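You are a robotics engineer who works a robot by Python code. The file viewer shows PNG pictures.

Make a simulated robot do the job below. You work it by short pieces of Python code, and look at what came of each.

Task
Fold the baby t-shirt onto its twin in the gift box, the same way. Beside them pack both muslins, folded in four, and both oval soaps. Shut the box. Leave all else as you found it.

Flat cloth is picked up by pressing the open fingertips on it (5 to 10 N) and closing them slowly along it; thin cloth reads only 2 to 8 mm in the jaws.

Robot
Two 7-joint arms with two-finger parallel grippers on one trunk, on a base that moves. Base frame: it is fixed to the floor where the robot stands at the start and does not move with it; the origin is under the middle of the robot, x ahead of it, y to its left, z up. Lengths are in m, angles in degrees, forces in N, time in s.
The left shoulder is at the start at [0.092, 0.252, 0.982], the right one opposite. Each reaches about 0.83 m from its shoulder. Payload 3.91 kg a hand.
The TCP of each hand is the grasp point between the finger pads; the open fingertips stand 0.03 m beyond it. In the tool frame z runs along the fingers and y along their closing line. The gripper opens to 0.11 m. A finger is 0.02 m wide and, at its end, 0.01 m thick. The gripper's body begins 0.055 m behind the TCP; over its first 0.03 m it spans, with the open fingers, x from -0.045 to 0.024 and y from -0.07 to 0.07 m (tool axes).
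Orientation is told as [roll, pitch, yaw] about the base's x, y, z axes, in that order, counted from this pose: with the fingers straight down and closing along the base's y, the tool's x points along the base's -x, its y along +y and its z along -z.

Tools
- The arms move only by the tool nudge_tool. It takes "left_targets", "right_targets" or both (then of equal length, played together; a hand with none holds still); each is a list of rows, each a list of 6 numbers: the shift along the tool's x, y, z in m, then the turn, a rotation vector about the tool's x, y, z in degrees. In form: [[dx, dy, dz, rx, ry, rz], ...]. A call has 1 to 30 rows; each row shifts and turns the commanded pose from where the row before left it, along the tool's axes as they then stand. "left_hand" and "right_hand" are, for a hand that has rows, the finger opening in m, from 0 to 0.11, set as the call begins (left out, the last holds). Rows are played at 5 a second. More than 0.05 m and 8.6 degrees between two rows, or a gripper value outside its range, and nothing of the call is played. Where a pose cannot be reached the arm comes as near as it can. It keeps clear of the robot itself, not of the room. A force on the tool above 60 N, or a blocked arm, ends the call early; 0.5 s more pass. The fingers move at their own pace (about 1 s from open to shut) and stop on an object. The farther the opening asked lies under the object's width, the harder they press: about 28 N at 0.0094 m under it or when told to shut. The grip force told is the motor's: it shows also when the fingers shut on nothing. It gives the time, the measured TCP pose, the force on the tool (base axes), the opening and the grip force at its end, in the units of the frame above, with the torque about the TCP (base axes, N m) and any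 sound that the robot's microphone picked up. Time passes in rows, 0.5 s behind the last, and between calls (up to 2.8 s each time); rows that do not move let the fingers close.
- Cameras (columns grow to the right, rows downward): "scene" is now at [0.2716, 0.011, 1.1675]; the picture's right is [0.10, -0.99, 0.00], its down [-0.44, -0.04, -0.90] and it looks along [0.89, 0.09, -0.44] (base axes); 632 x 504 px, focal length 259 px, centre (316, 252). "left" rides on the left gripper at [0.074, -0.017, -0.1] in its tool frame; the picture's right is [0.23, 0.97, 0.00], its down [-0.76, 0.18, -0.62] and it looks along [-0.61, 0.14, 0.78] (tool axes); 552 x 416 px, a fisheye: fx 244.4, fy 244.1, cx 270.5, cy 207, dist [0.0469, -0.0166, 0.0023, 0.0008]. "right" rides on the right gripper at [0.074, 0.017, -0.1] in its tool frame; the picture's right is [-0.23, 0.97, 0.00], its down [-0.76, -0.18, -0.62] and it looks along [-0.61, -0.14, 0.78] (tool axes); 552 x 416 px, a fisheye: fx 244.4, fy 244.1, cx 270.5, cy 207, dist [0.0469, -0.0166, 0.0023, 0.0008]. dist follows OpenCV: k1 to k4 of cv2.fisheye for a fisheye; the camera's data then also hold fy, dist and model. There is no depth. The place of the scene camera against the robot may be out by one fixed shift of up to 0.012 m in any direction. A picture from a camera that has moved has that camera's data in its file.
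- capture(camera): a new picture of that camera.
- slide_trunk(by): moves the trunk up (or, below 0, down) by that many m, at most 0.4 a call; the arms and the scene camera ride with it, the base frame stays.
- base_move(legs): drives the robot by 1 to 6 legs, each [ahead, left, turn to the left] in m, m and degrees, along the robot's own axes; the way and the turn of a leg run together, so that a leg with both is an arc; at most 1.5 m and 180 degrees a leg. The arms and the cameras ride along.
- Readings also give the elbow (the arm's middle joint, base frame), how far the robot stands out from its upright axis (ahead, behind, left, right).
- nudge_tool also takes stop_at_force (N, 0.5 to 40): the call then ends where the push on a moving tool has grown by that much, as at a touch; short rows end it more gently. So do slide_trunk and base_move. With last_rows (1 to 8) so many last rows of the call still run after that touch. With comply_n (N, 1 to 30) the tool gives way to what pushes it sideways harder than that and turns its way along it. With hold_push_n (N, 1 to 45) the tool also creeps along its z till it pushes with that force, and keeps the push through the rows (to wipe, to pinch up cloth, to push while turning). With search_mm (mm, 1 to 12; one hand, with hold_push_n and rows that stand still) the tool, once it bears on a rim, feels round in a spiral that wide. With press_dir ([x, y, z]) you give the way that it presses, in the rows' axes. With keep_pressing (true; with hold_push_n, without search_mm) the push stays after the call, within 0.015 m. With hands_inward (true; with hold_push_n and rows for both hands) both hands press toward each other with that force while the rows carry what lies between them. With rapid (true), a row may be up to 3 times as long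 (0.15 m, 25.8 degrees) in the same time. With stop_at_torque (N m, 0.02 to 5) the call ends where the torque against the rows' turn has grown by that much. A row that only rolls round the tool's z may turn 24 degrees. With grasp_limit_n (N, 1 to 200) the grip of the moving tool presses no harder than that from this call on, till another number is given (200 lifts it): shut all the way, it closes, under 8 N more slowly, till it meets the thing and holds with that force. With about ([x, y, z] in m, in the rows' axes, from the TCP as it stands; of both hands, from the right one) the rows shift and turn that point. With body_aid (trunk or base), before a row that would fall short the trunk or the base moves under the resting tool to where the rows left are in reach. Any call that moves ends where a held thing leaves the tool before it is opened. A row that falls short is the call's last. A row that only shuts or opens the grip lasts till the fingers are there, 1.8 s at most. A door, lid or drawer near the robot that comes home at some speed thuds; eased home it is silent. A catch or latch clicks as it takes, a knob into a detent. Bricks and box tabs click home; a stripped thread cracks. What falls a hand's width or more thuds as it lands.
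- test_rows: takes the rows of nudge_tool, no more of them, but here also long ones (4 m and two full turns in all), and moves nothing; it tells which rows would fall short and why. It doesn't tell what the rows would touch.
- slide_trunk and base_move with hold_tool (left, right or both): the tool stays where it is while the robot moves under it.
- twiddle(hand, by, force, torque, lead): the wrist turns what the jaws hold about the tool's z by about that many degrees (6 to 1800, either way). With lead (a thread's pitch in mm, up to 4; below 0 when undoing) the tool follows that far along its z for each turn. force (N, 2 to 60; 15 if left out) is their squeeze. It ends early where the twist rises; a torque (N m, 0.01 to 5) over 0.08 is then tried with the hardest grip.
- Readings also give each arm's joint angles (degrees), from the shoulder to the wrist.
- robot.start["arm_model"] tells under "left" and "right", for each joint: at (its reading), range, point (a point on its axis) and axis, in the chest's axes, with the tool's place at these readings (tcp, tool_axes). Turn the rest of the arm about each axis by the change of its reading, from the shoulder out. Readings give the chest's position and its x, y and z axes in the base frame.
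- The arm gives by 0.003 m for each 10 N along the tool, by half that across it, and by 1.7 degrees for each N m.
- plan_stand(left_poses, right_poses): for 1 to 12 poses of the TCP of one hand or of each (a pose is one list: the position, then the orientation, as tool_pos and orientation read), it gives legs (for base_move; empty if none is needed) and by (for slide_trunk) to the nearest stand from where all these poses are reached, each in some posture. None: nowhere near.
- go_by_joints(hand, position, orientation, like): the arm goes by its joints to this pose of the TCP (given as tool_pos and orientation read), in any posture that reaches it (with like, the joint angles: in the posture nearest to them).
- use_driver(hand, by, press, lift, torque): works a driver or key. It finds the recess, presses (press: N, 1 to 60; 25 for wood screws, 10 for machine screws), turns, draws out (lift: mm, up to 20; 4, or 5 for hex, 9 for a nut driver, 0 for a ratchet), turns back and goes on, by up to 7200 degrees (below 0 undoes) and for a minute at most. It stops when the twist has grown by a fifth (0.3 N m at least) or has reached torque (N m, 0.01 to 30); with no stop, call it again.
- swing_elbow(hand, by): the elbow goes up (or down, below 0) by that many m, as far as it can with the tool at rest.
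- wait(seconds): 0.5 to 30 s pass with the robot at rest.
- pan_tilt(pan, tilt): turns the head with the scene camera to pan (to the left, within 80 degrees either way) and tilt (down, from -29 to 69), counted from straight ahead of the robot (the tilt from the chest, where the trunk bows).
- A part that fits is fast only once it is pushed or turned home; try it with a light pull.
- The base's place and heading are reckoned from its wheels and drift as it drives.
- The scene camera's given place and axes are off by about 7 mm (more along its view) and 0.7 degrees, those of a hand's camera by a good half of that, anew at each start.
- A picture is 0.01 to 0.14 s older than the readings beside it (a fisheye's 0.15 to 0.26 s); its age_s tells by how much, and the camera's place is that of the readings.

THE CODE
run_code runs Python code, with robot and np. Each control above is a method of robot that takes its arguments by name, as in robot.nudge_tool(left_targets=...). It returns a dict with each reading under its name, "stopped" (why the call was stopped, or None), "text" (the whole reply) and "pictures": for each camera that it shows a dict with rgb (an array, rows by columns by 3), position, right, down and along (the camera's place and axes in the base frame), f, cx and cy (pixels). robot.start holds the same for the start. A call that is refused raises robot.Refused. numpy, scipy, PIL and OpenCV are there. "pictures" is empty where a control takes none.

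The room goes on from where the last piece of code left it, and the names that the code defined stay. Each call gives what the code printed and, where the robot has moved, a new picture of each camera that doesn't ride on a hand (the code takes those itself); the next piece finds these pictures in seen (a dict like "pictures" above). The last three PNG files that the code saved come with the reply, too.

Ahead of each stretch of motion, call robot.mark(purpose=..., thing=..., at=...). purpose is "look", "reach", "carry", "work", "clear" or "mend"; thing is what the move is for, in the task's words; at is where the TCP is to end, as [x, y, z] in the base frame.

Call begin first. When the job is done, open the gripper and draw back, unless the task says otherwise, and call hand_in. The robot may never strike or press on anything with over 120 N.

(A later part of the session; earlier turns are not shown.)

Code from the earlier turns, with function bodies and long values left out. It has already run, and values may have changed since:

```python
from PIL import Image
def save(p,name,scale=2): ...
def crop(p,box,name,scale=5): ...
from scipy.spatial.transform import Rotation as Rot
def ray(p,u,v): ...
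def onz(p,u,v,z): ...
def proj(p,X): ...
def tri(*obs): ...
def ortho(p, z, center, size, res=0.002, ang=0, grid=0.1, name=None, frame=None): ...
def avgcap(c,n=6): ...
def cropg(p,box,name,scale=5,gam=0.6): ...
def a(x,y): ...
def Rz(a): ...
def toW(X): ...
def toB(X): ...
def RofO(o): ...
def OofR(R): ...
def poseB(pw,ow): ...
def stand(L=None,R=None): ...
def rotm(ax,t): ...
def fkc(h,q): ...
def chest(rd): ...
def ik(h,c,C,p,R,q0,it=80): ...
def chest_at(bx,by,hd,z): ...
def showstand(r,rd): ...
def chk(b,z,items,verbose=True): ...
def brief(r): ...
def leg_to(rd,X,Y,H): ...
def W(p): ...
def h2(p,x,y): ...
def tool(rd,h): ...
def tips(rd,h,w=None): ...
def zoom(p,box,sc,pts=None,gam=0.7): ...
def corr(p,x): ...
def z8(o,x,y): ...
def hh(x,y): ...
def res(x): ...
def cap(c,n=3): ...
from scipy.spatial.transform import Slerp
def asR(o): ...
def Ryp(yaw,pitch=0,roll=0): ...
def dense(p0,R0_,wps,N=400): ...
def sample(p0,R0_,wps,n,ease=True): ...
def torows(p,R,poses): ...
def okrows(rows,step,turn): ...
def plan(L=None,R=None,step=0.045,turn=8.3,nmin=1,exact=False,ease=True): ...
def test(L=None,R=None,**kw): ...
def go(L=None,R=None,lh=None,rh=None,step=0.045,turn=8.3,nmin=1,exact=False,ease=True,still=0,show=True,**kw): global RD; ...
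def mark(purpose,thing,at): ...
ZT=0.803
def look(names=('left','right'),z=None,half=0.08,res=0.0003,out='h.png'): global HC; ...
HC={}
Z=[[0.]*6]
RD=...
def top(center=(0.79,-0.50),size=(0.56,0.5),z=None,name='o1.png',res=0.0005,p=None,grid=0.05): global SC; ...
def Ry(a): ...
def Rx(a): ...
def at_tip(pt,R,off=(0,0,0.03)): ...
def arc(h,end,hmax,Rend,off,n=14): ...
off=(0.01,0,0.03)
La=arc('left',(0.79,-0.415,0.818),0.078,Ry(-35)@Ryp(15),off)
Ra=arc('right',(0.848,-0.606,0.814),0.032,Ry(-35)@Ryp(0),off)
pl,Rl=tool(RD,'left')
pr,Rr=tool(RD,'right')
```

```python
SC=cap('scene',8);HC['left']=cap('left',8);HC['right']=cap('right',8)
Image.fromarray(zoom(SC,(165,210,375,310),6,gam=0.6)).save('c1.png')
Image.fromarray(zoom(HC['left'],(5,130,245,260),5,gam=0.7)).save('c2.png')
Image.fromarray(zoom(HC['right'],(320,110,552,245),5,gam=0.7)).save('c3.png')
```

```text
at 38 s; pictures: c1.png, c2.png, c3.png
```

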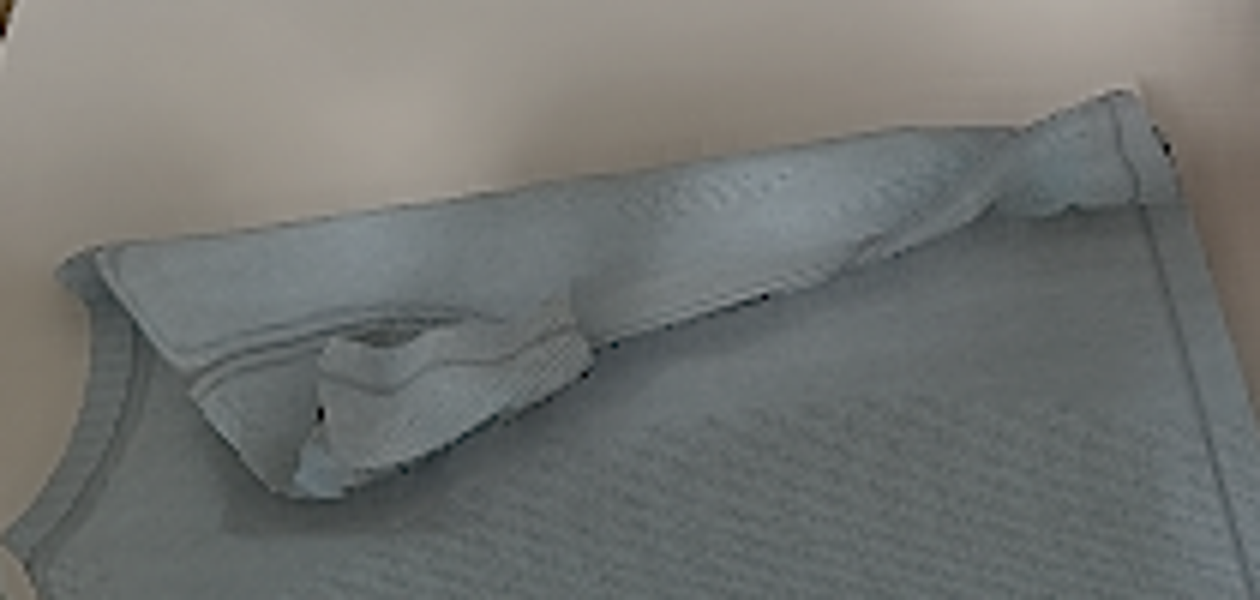

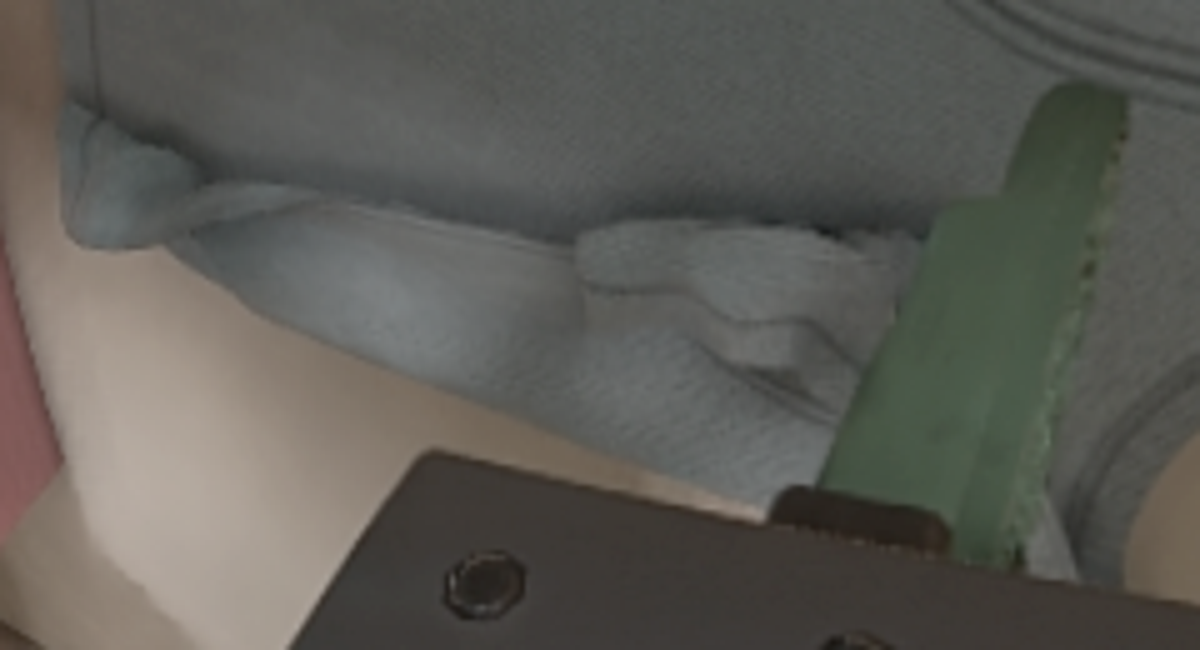

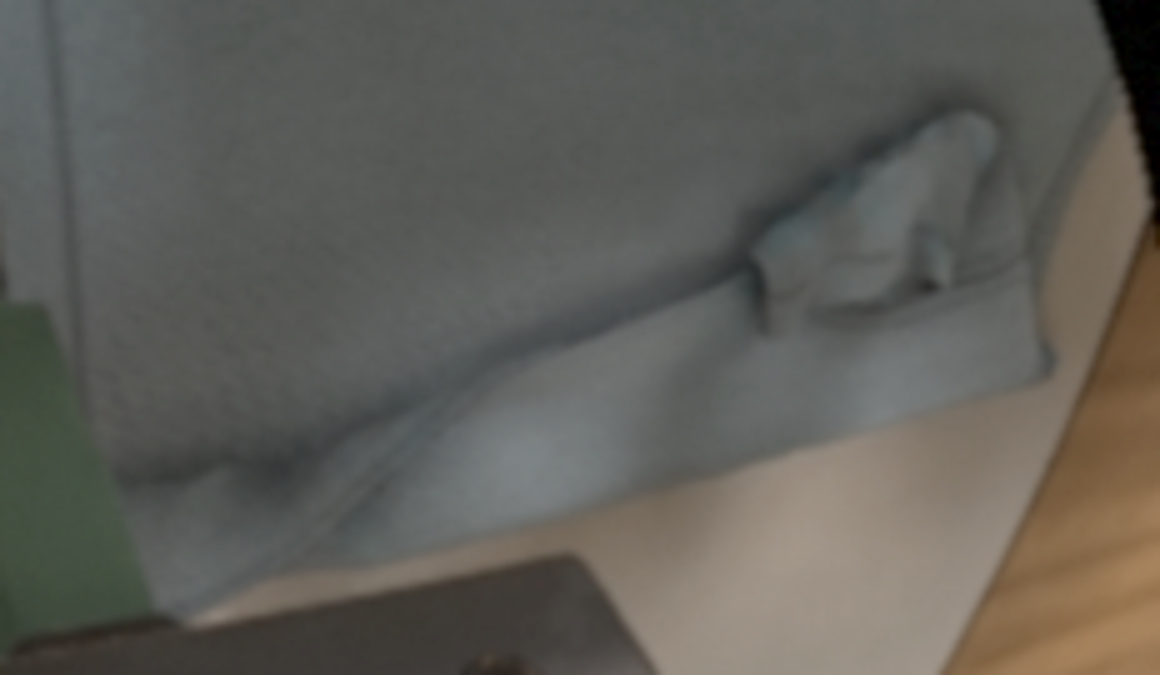

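```python
def cs(x,y):return (SC,165+x/6-.5,210+y/6-.5)
def cl(x,y):return (HC['left'],5+x/5-.5,130+y/5-.5)
def cr(x,y):return (HC['right'],320+x/5-.5,110+y/5-.5)
print('hem tail corner',tri(cs(1128,88),cl(80,247)))
print('hem stitch at side edge',tri(cs(1110,93),cl(80,240)))
print('hem stitch at bend',tri(cs(1139,203),cl(100,117)))
print('cross',tri(cs(1025,128),cl(165,240),cr(275,578)))
print('cuff tip',tri(cs(325,340),cr(940,287)))
print('cuff low',tri(cs(570,290),cr(768,333)))
print('cuff stitch low',tri(cs(578,328),cl(582,287),cr(760,295)))
print('bend tip',tri(cs(305,492),cr(975,113)))
print('shoulder seam',tri(cs(190,392),cr(1028,262)))
print('fold at neck',tri(cs(97,250),cr(1048,375)))
```

```text
hem tail corner (array([ 0.8754, -0.6341,  0.8145]), [0.0011, 0.0011])
hem stitch at side edge (array([ 0.866 , -0.6259,  0.8211]), [0.0004, 0.0004])
hem stitch at bend (array([ 0.8346, -0.6302,  0.8021]), [0.0001, 0.0001])
cross (array([ 0.8543, -0.5917,  0.8198]), [0.004, 0.004, 0.0032])
cuff tip (array([ 0.8095, -0.3753,  0.8119]), [0.0002, 0.0002])
cuff low (array([ 0.8115, -0.4489,  0.8178]), [0.0013, 0.0013])
cuff stitch low (array([ 0.8021, -0.4508,  0.8135]), [0.0005, 0.0011, 0.001])
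bend tip (array([ 0.7602, -0.3726,  0.8063]), [0.0008, 0.0008])
shoulder seam (array([ 0.8009, -0.3372,  0.8123]), [0.0041, 0.0041])
fold at neck (array([ 0.8488, -0.3047,  0.817 ]), [0.0008, 0.0008])
at 38 s; pictures: none, as the robot has not moved
```

```python
Lw=[((0.76,-0.385,0.91),Ryp(-55)),((0.802,-0.41,0.865),Ryp(-90))]
Rw=[((0.80,-0.64,0.92),Ryp(55)),((0.868,-0.622,0.865),Ryp(90))]
test(Lw,Rw)
mark("mend","baby t-shirt: turned-back cuff and hem corner",Lw[-1][0])
go(Lw,Rw,lh=0.026,rh=0.026)
look(z=0.815,half=0.07,res=0.00025)
```

```text
17 rows
every row is in reach
l W[ 0.8021 -0.4112  0.8628] o[ -0.1   0.4 -90.2] F[ 0.1  0.3 -0.1] w 0.0249 f 0.1
r W[ 0.8685 -0.6225  0.8644] o[ 0.   0.4 89.9] F[-0.5  0.2  0.2] w 0.0256 f 0.0
t 42.0 base W[ 0.2941 -0.503 ] 0.2 chest z 1.053 stopped: None
left joints allow a turn about the tool's z of: [150.0, -190.0]
right joints allow a turn about the tool's z of: [200.0, -140.0]
at 42 s; pictures: scene, h.png, raw.png
```

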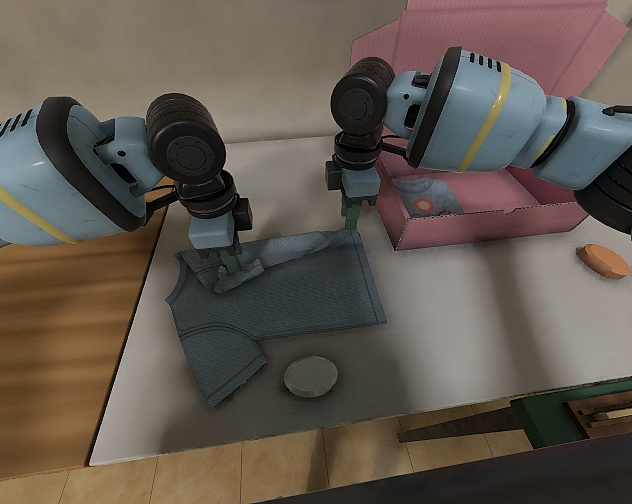

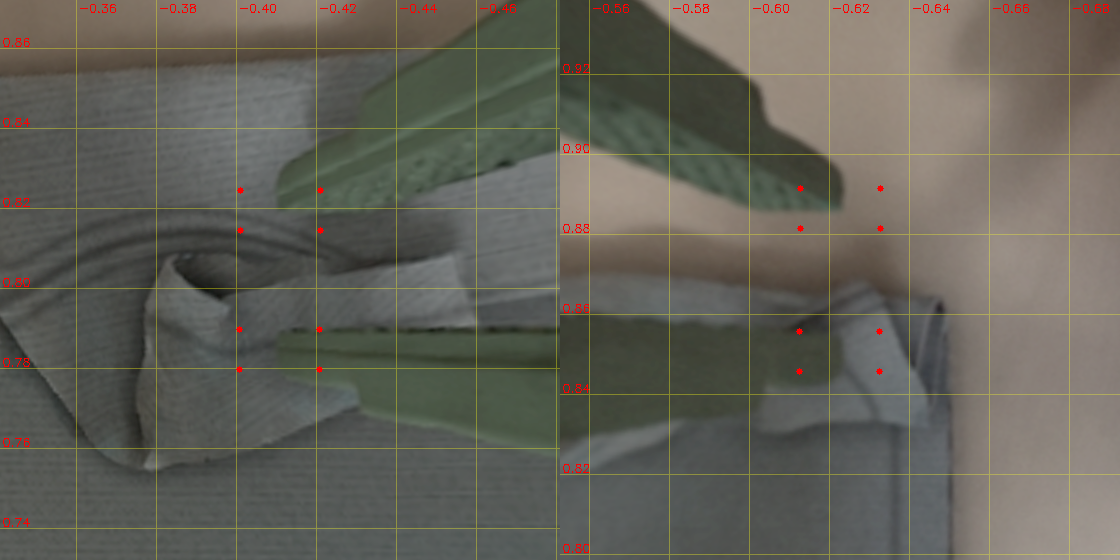

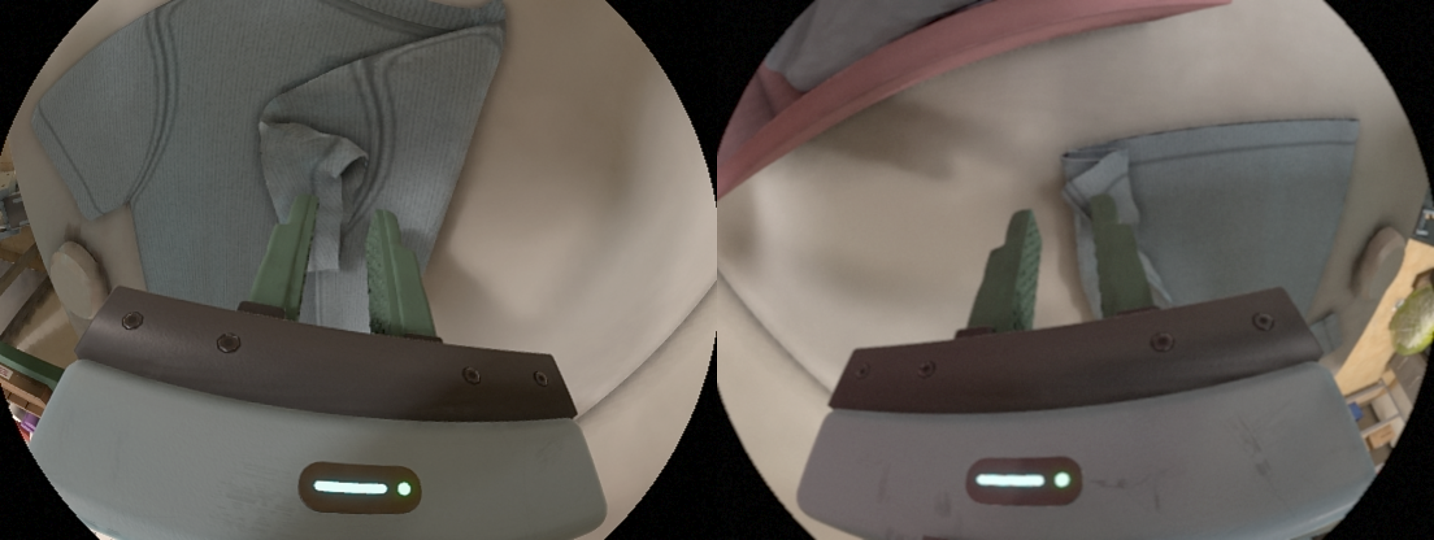

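```python
L2,R2=cap('left',6),cap('right',6)
Image.fromarray(np.hstack([zoom(L2,(190,70,310,220),5),zoom(R2,(240,90,360,240),5)])).save('c1.png')
def rl(x,y):return (L2,x/1.3-.5,y/1.3-.5)
def rr_(x,y):return (R2,(x-717)/1.3-.5,y/1.3-.5)
print('cuff tip',tri(cs(325,340),rl(368,157)))
print('cuff low',tri(cs(570,290),rl(338,270)))
print('cuff dip',tri(cs(385,352),rl(342,178)))
print('bend tip',tri(cs(305,492),rl(260,122)))
print('hem tail',tri(cs(1128,88),rr_(1066,186)))
print('hem bend',tri(cs(1178,200),rr_(1127,150)))
print('hem fold',tri(cs(1165,140),rr_(1062,154)))
```

```text
cuff tip (array([ 0.8052, -0.3801,  0.8209]), [0.0028, 0.0028])
cuff low (array([ 0.808 , -0.4493,  0.823 ]), [0.001, 0.001])
cuff dip (array([ 0.7978, -0.3957,  0.8187]), [0.0004, 0.0004])
bend tip (array([ 0.755 , -0.3764,  0.8167]), [0.0004, 0.0004])
hem tail (array([ 0.8658, -0.6331,  0.8215]), [0.0018, 0.0018])
hem bend (array([ 0.8311, -0.6417,  0.8058]), [0.0003, 0.0003])
hem fold (array([ 0.8639, -0.6452,  0.7991]), [0.0014, 0.0014])
at 42 s; pictures: c1.png
```

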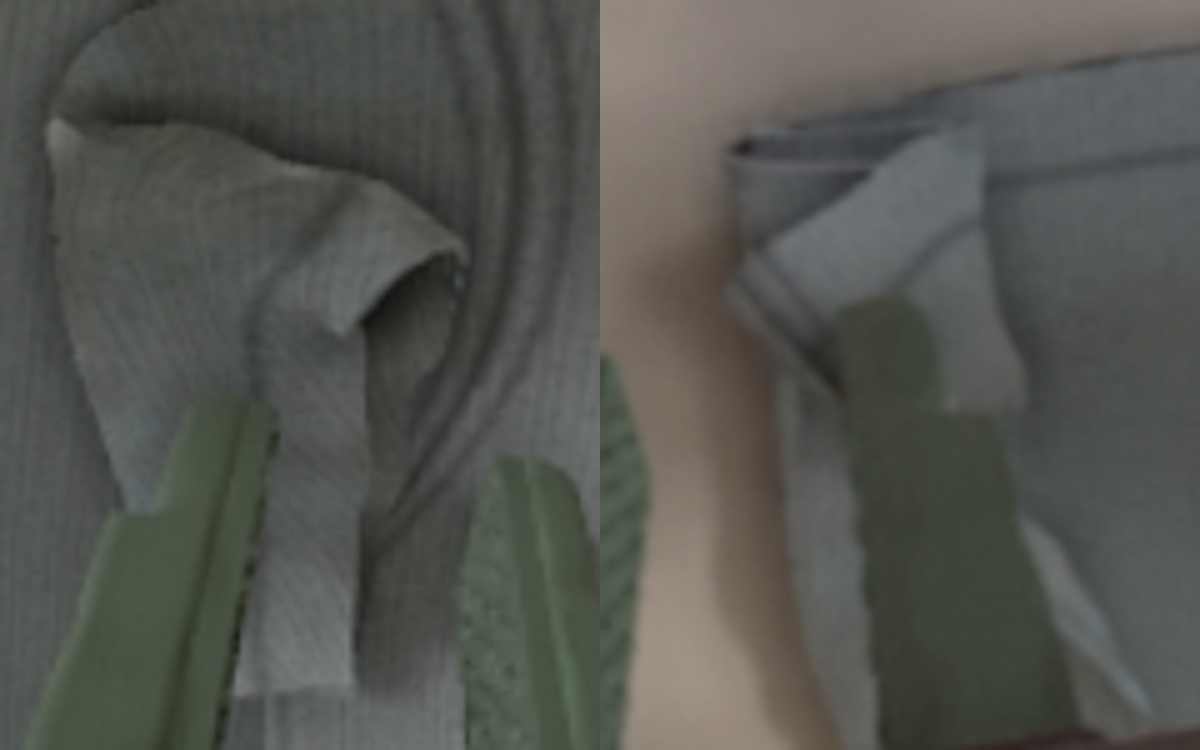

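```python
mark("mend","baby t-shirt: turned-back cuff and hem corner",(0.799,-0.398,0.845))
go([((0.799,-0.399,0.855),Ryp(-90)),((0.799,-0.398,0.845),Ryp(-90))],[((0.861,-0.624,0.855),Ryp(90)),((0.861,-0.624,0.840),Ryp(90))],lh=0.030,nmin=4,still=2)
def raw2(box=(190,80,360,240),sc=4,name='c1.png'):
    for h in('left','right'):HC[h]=cap(h,4)
    Image.fromarray(np.hstack([zoom(HC[h],box,sc) for h in('left','right')])).save(name)
raw2()
```

```text
l W[ 0.7992 -0.3975  0.8463] o[ -0.1  -0.2 -90.1] F[0.1 0.3 0.2] w 0.0298 f 0.1
r W[ 0.861  -0.6241  0.8404] o[-0.1 -0.1 89.9] F[-0.2  0.3  0.3] w 0.0256 f 0.0
t 43.3 base W[ 0.2941 -0.503 ] 0.2 chest z 1.053 stopped: None
left joints allow a turn about the tool's z of: [150.0, -190.0]
right joints allow a turn about the tool's z of: [200.0, -140.0]
at 43 s; pictures: scene, c1.png
```

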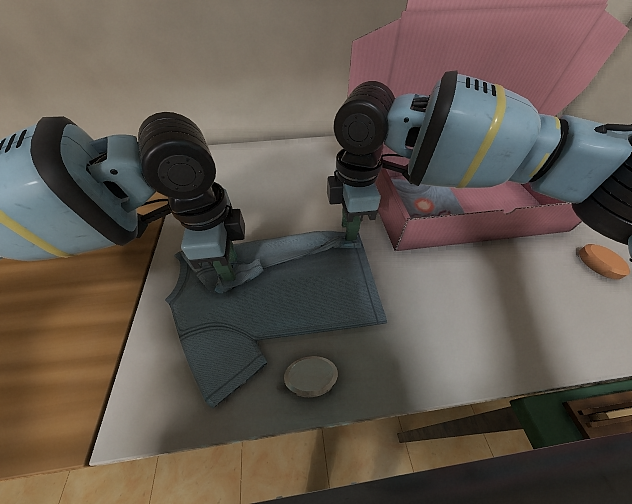

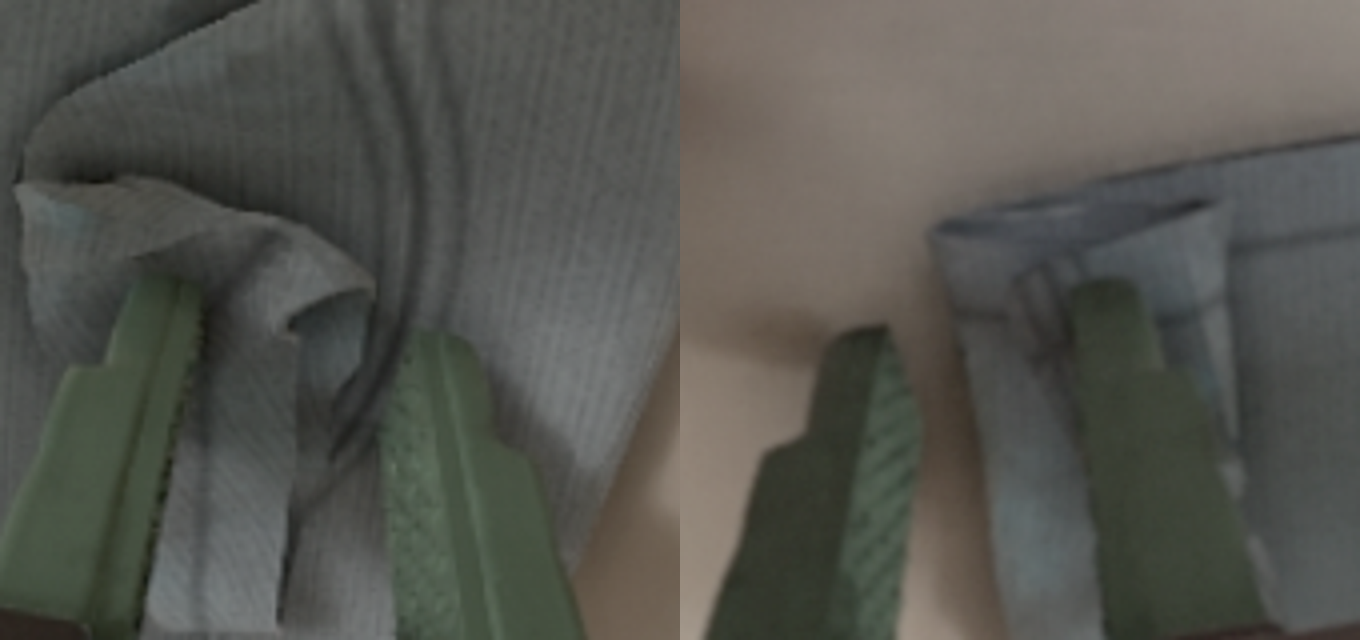

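```python
pl,Rl=tool(RD,'left');pr,Rr=tool(RD,'right')
go([(pl+[-0.0025*k,0,-0.0003*k],Rl) for k in range(1,5)],[(pr+[-0.002*k,0,0],Rr) for k in range(1,5)],lh=0,rh=0,exact=True,still=2,grasp_limit_n=7)
raw2()
```

```text
l W[ 0.7886 -0.3975  0.845 ] o[ -0.   -0.2 -89.7] F[ 0.5 -0.   0.1] w 0.0040 f 0.4
r W[ 0.8531 -0.6242  0.8407] o[-0.2 -0.1 90. ] F[-0.4  1.   0.1] w 0.0000 f 7.7
t 45.0 base W[ 0.2941 -0.503 ] 0.2 chest z 1.052 stopped: None
left joints allow a turn about the tool's z of: [150.0, -190.0]
right joints allow a turn about the tool's z of: [200.0, -140.0]
at 45 s; pictures: scene, c1.png
```

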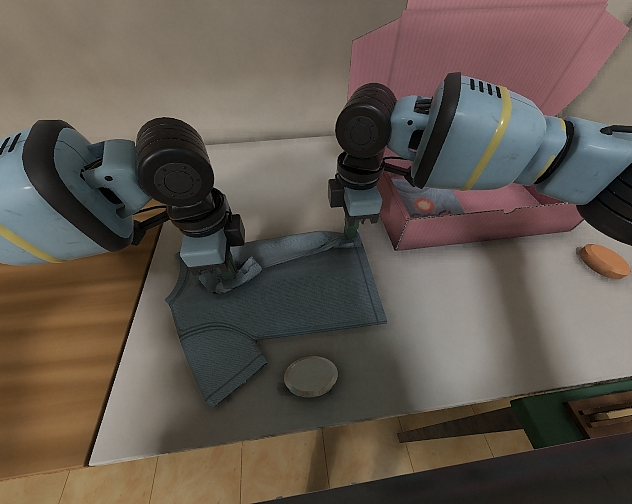

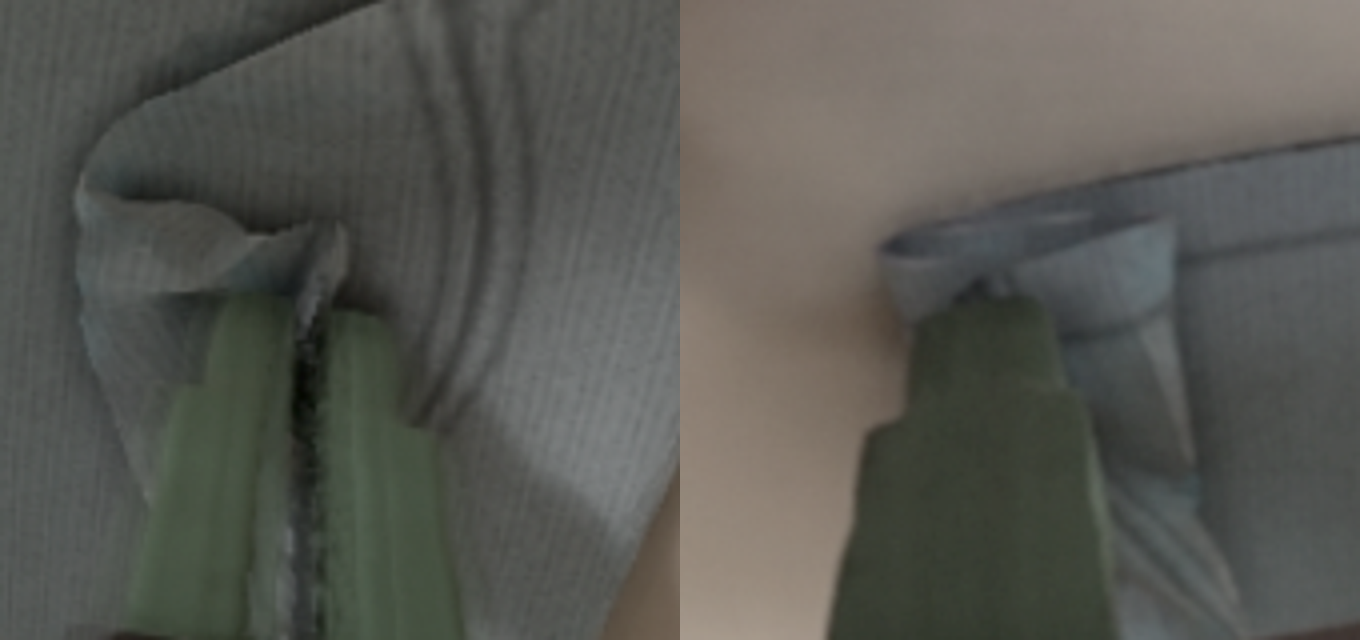

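```python
mark("mend","baby t-shirt: lift the far side to lay it flat",(0.895,-0.40,0.955))
go([((0.80,-0.398,0.89),Ryp(-90)),((0.895,-0.395,0.950),Ryp(-90))],[((0.856,-0.624,0.855),Ryp(90)),((0.88,-0.628,0.877),Ryp(90))],lh=0,rh=0,nmin=8,grasp_limit_n=20)
raw2(box=(120,20,440,260),sc=2.2);top()
```

```text
l W[ 0.8957 -0.3952  0.9501] o[  0.    0.  -90.3] F[-0.1  0.5 -0.4] w 0.0029 f 17.1
r W[ 0.8801 -0.6278  0.8767] o[-0.1 -0.1 89.9] F[-0.4  0.1 -0.2] w 0.0000 f 8.1
t 47.4 base W[ 0.2941 -0.503 ] 0.2 chest z 1.051 stopped: None
left joints allow a turn about the tool's z of: [130.0, -200.0]
right joints allow a turn about the tool's z of: [200.0, -140.0]
at 48 s; pictures: scene, c1.png, o1.png
```

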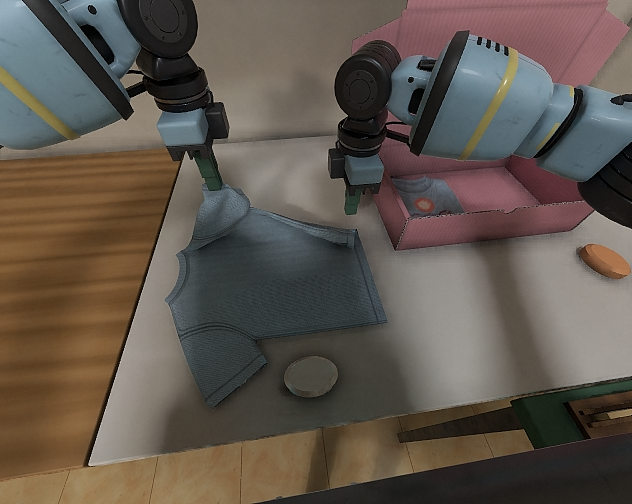

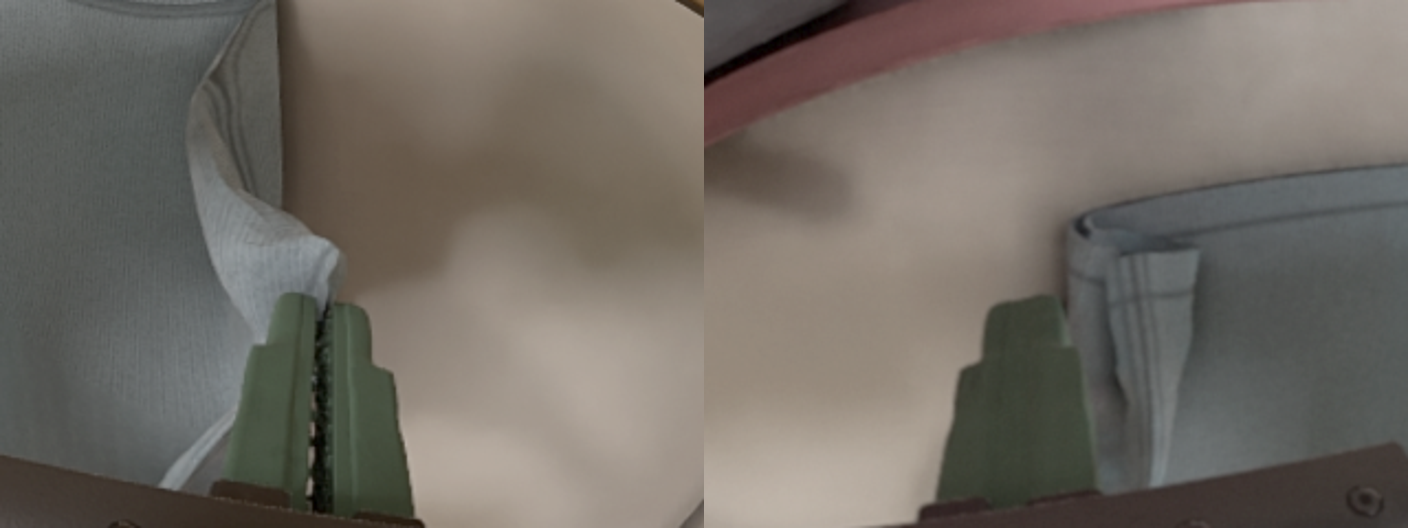

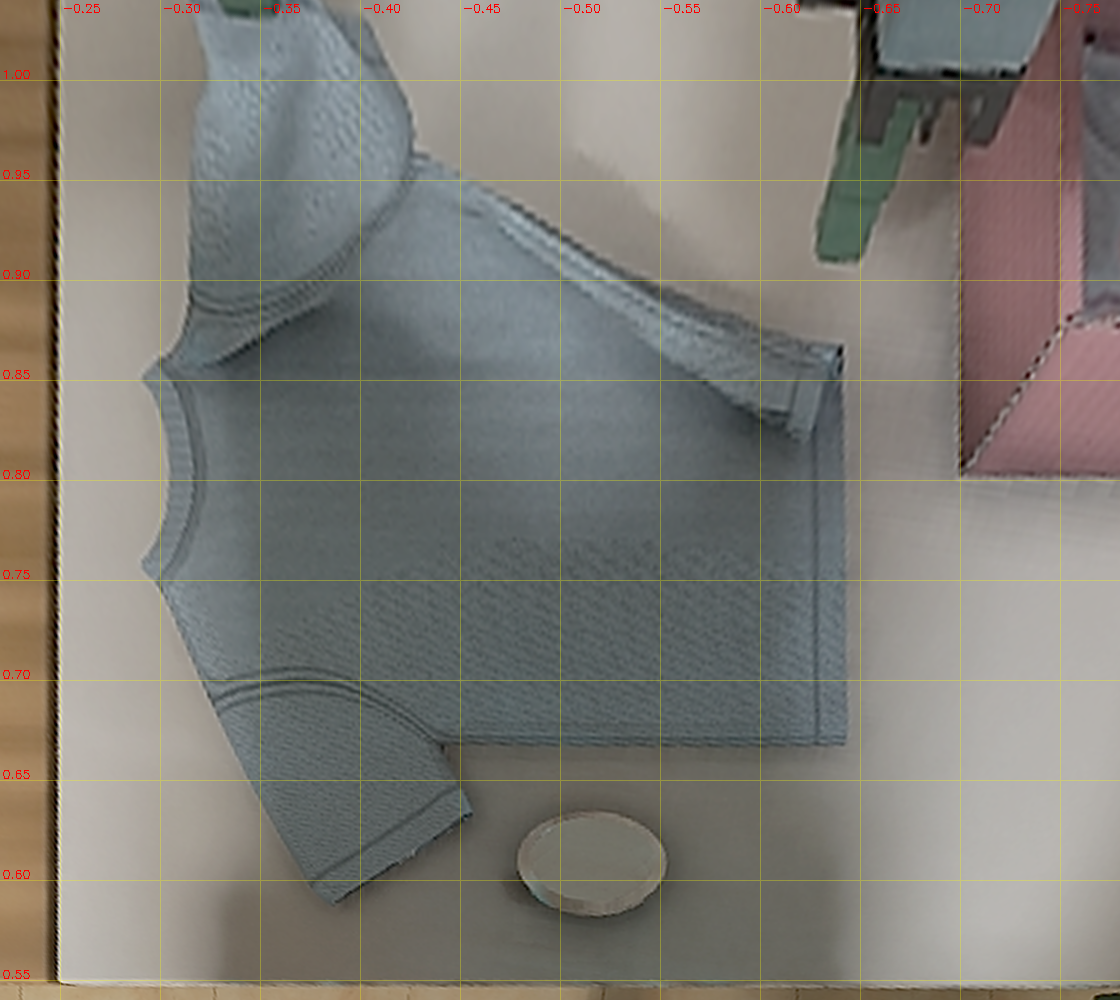

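```python
def circ(h,cx,endx,endy,endz,Rend,n=10,off=(0,0,0.03),sq=0.92):
    p,R=tool(RD,h);a_=p+R@np.array(off);sl=Slerp([0,1],Rot.from_matrix([R,Rend]));out=[]
    r0=np.hypot(a_[0]-cx,a_[2]-endz);t0=np.arctan2(a_[2]-endz,a_[0]-cx);r1=abs(endx-cx);t1=np.pi if endx<cx else 0
    for t in np.arange(1,n+1)/n:
        th=t0+(t1-t0)*t;r=r0+(r1-r0)*t;k=1-(1-sq)*np.sin(np.pi*t)
        out.append(at_tip((cx+r*np.cos(th)*k,a_[1]+(endy-a_[1])*t,endz+r*np.sin(th)*k),sl(t).as_matrix(),off))
    return out
La=circ('left',0.874,0.752,-0.392,0.819,Ry(-35)@Ryp(-90))
test(La,exact=True)
mark("work","baby t-shirt: lay the far sleeve over",La[-1][0])
go(La,exact=True)
raw2(box=(120,20,440,260),sc=2.2);top()
```

```text
10 rows
every row is in reach
l W[ 0.734  -0.3927  0.8428] o[ 35.3   0.2 -89.6] F[-0.3  0.5 -0.3] w 0.0029 f 17.2
r W[ 0.8798 -0.6277  0.8767] o[-0.2 -0.1 89.9] F[-0.6 -0.  -0.1] w 0.0000 f 8.1
t 50.0 base W[ 0.2941 -0.503 ] 0.2 chest z 1.053 stopped: None
left joints allow a turn about the tool's z of: [220.0, -180.0]
at 50 s; pictures: scene, c1.png, o1.png
```

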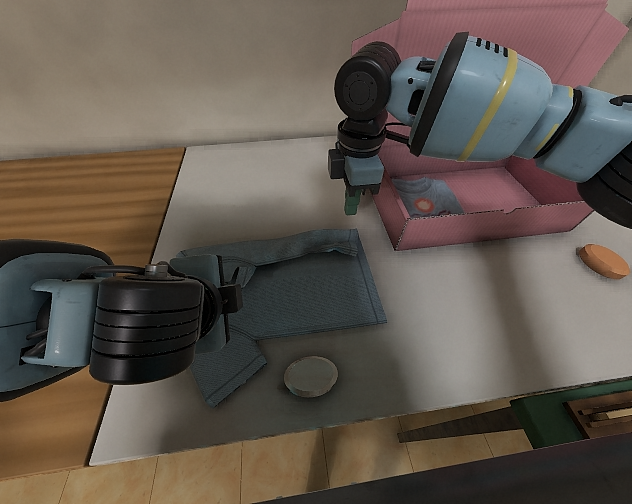

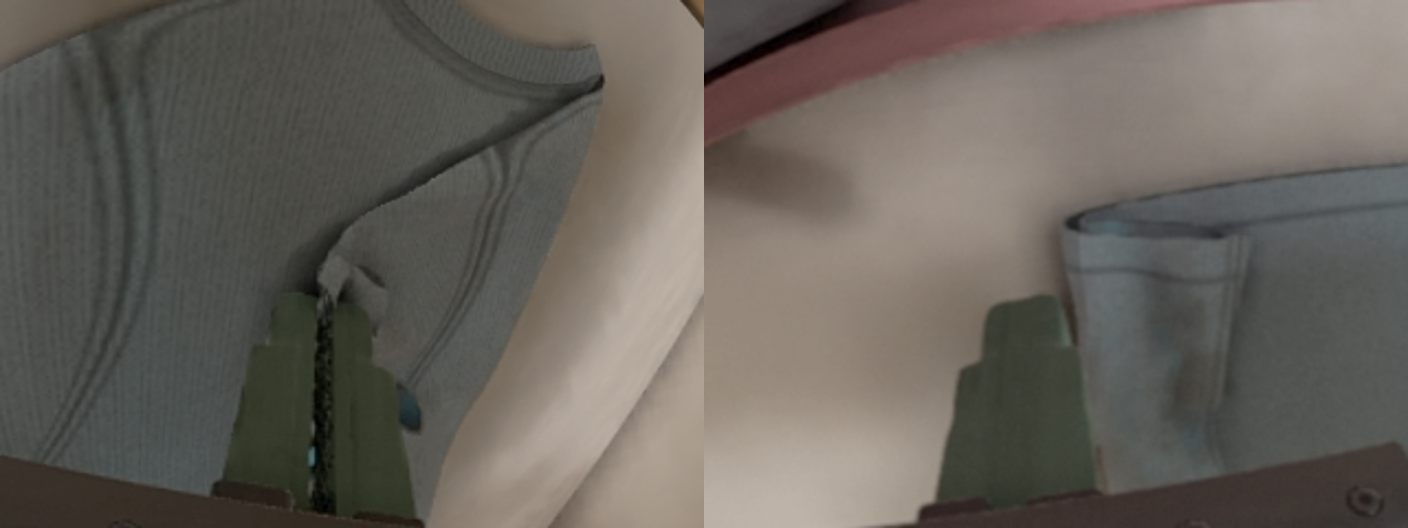

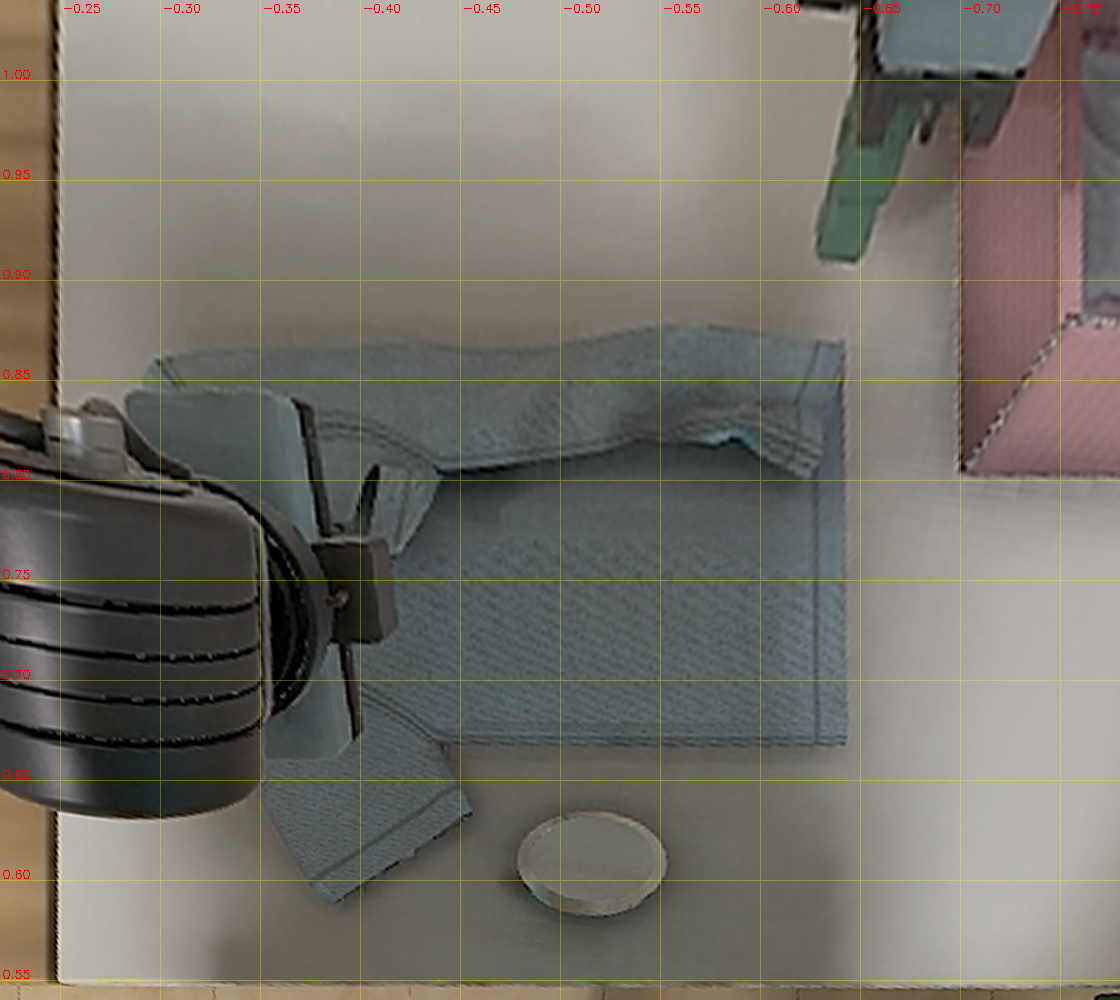

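```python
pl,Rl=tool(RD,'left');pr,Rr=tool(RD,'right')
mark("clear","baby t-shirt",pl+[-0.03,0,0.02])
go([(pl+[-0.002,0,0],Rl),(pl+[-0.008,0,-0.001],Rl),(pl+[-0.02,0,0],Rl)],lh=0.014,exact=True,show=False)
Lw=[(pl+[-0.045,0,0.02],Ry(-20)@Ryp(-85)),((0.635,-0.405,0.875),Ryp(-62)),((0.624,-0.413,0.855),Ryp(-58))]
Rw=[((0.80,-0.628,0.885),Ryp(90)),((0.70,-0.628,0.872),Ryp(90)),((0.685,-0.628,0.852),Ryp(90))]
test(Lw,Rw)
mark("reach","baby t-shirt: near cuff and near hem corner",Lw[-1][0])
go(Lw,Rw,lh=0.025,rh=0.025,grasp_limit_n=200)
look(z=0.806,half=0.07,res=0.00025);top()
```

```text
9 rows
every row is in reach
l W[ 0.6233 -0.4129  0.8551] o[ -0.2   0.2 -58.2] F[-0.   0.3  0. ] w 0.0249 f 0.0
r W[ 0.6849 -0.6286  0.8528] o[ 0.4  0.1 89.9] F[-0.1  0.3  0.1] w 0.0251 f 0.1
t 53.5 base W[ 0.2941 -0.503 ] 0.2 chest z 1.051 stopped: None
left joints allow a turn about the tool's z of: [220.0, -120.0]
right joints allow a turn about the tool's z of: [170.0, -170.0]
at 53 s; pictures: scene, h.png, raw.png, o1.png
```

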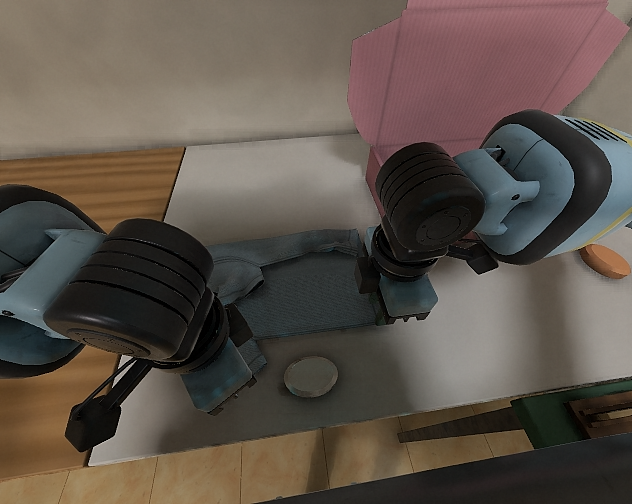

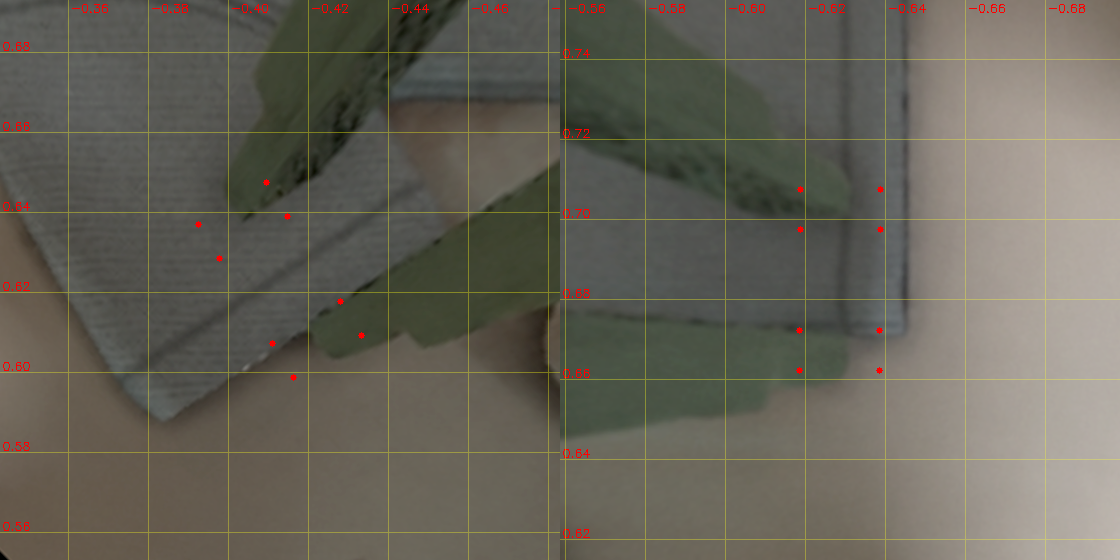

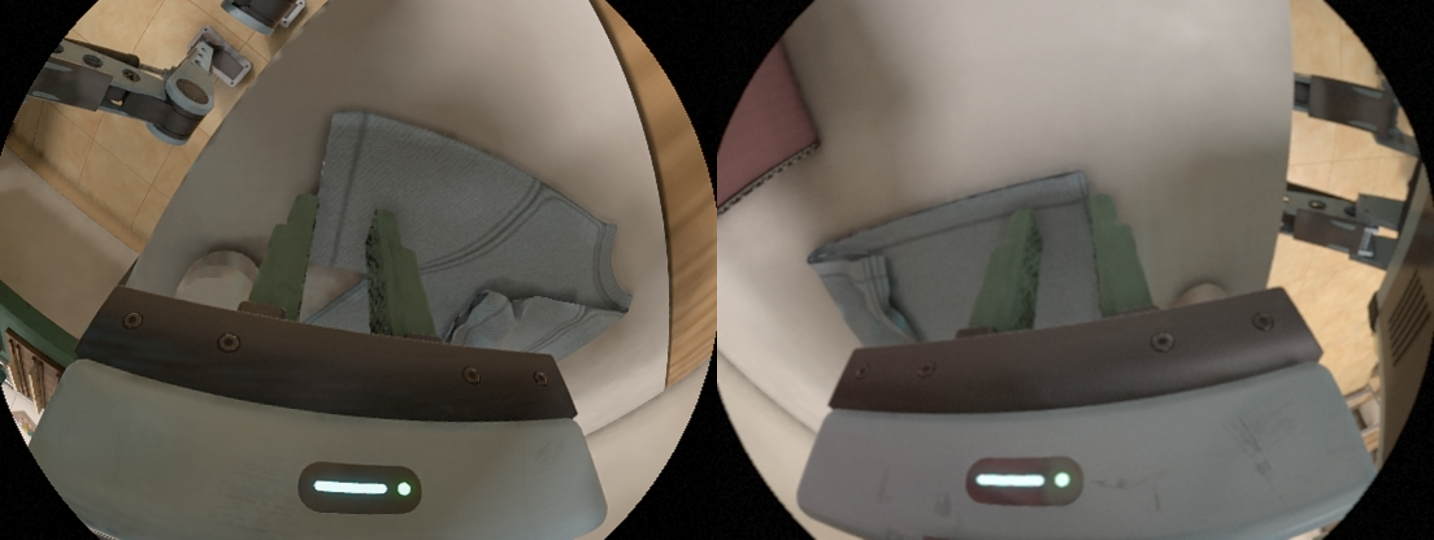

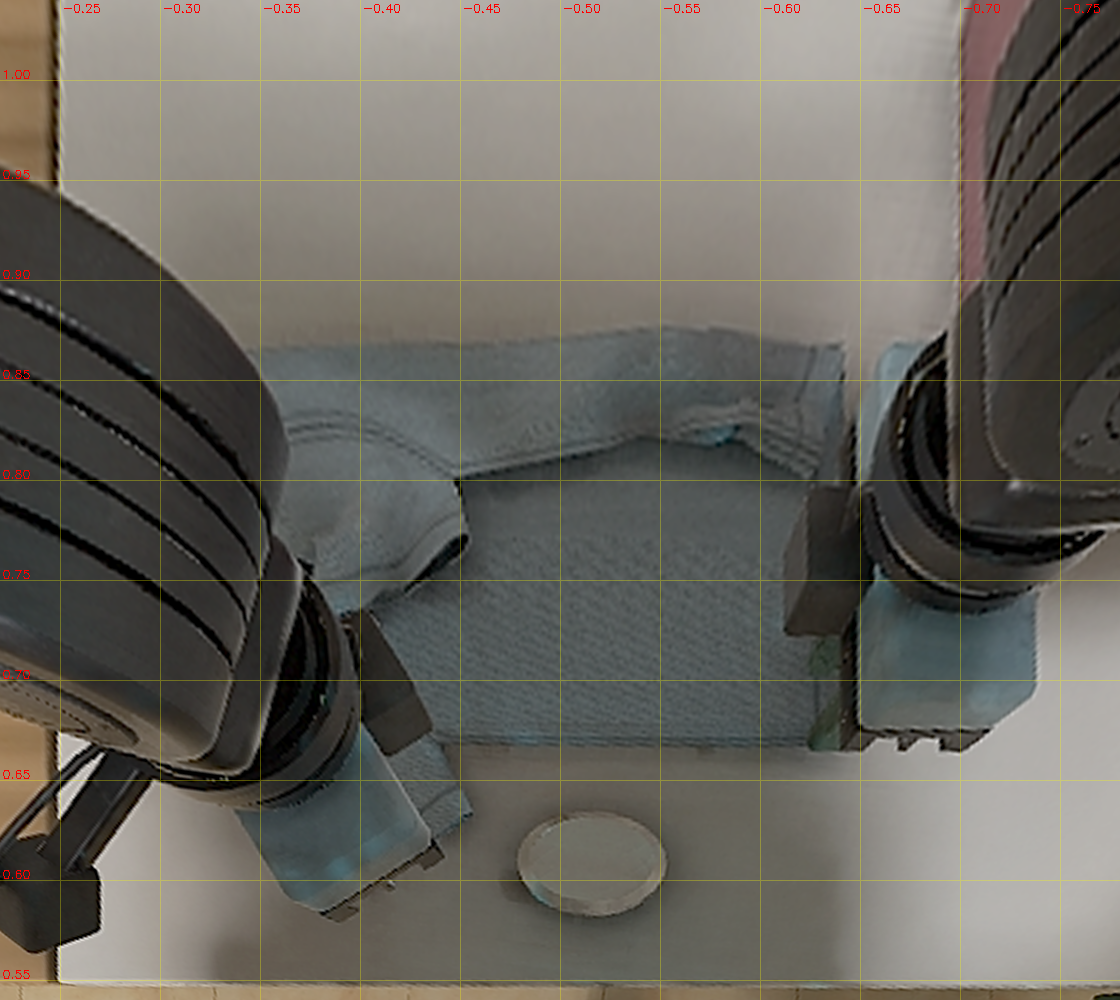

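```python
go([((0.6255,-0.4115,0.841),Ryp(-58))],[((0.6875,-0.629,0.838),Ryp(90))],nmin=2,show=False)
RD=robot.nudge_tool(left_targets=Z*5,right_targets=Z*5,hold_push_n=6);brief(RD)
raw2(name='c2.png')
mark("work","baby t-shirt: pinch up near cuff and hem corner",(0.634,-0.406,0.836))
RD=robot.nudge_tool(left_targets=[[0,0.0025,0,0,0,0]]*4+Z*2,right_targets=[[0,-0.0025,0,0,0,0]]*4+Z*2,left_hand=0,right_hand=0,hold_push_n=6,grasp_limit_n=7);brief(RD)
raw2();top()
```

```text
l W[ 0.6252 -0.4118  0.8346] o[  0.1  -0.1 -57.8] F[0.7 0.5 5.4] w 0.0249 f 0.0
r W[ 0.6881 -0.6291  0.8322] o[-0.3  0.2 89.9] F[-1.5 -0.2  6.1] w 0.0249 f 0.0
t 55.6 base W[ 0.2941 -0.503 ] 0.2 chest z 1.052 stopped: None
left joints allow a turn about the tool's z of: [220.0, -130.0]
right joints allow a turn about the tool's z of: [170.0, -170.0]
l W[ 0.6337 -0.407   0.8347] o[  0.   -0.2 -57.9] F[0.3 0.7 4.1] w 0.0040 f 19.1
r W[ 0.6982 -0.6285  0.8323] o[-0.3  0.1 90.4] F[-0.6  1.7  6.8] w 0.0019 f 19.2
t 57.1 base W[ 0.2941 -0.503 ] 0.3 chest z 1.052 stopped: None
left joints allow a turn about the tool's z of: [210.0, -130.0]
right joints allow a turn about the tool's z of: [170.0, -170.0]
at 57 s; pictures: scene, c2.png, c1.png, o1.png
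```

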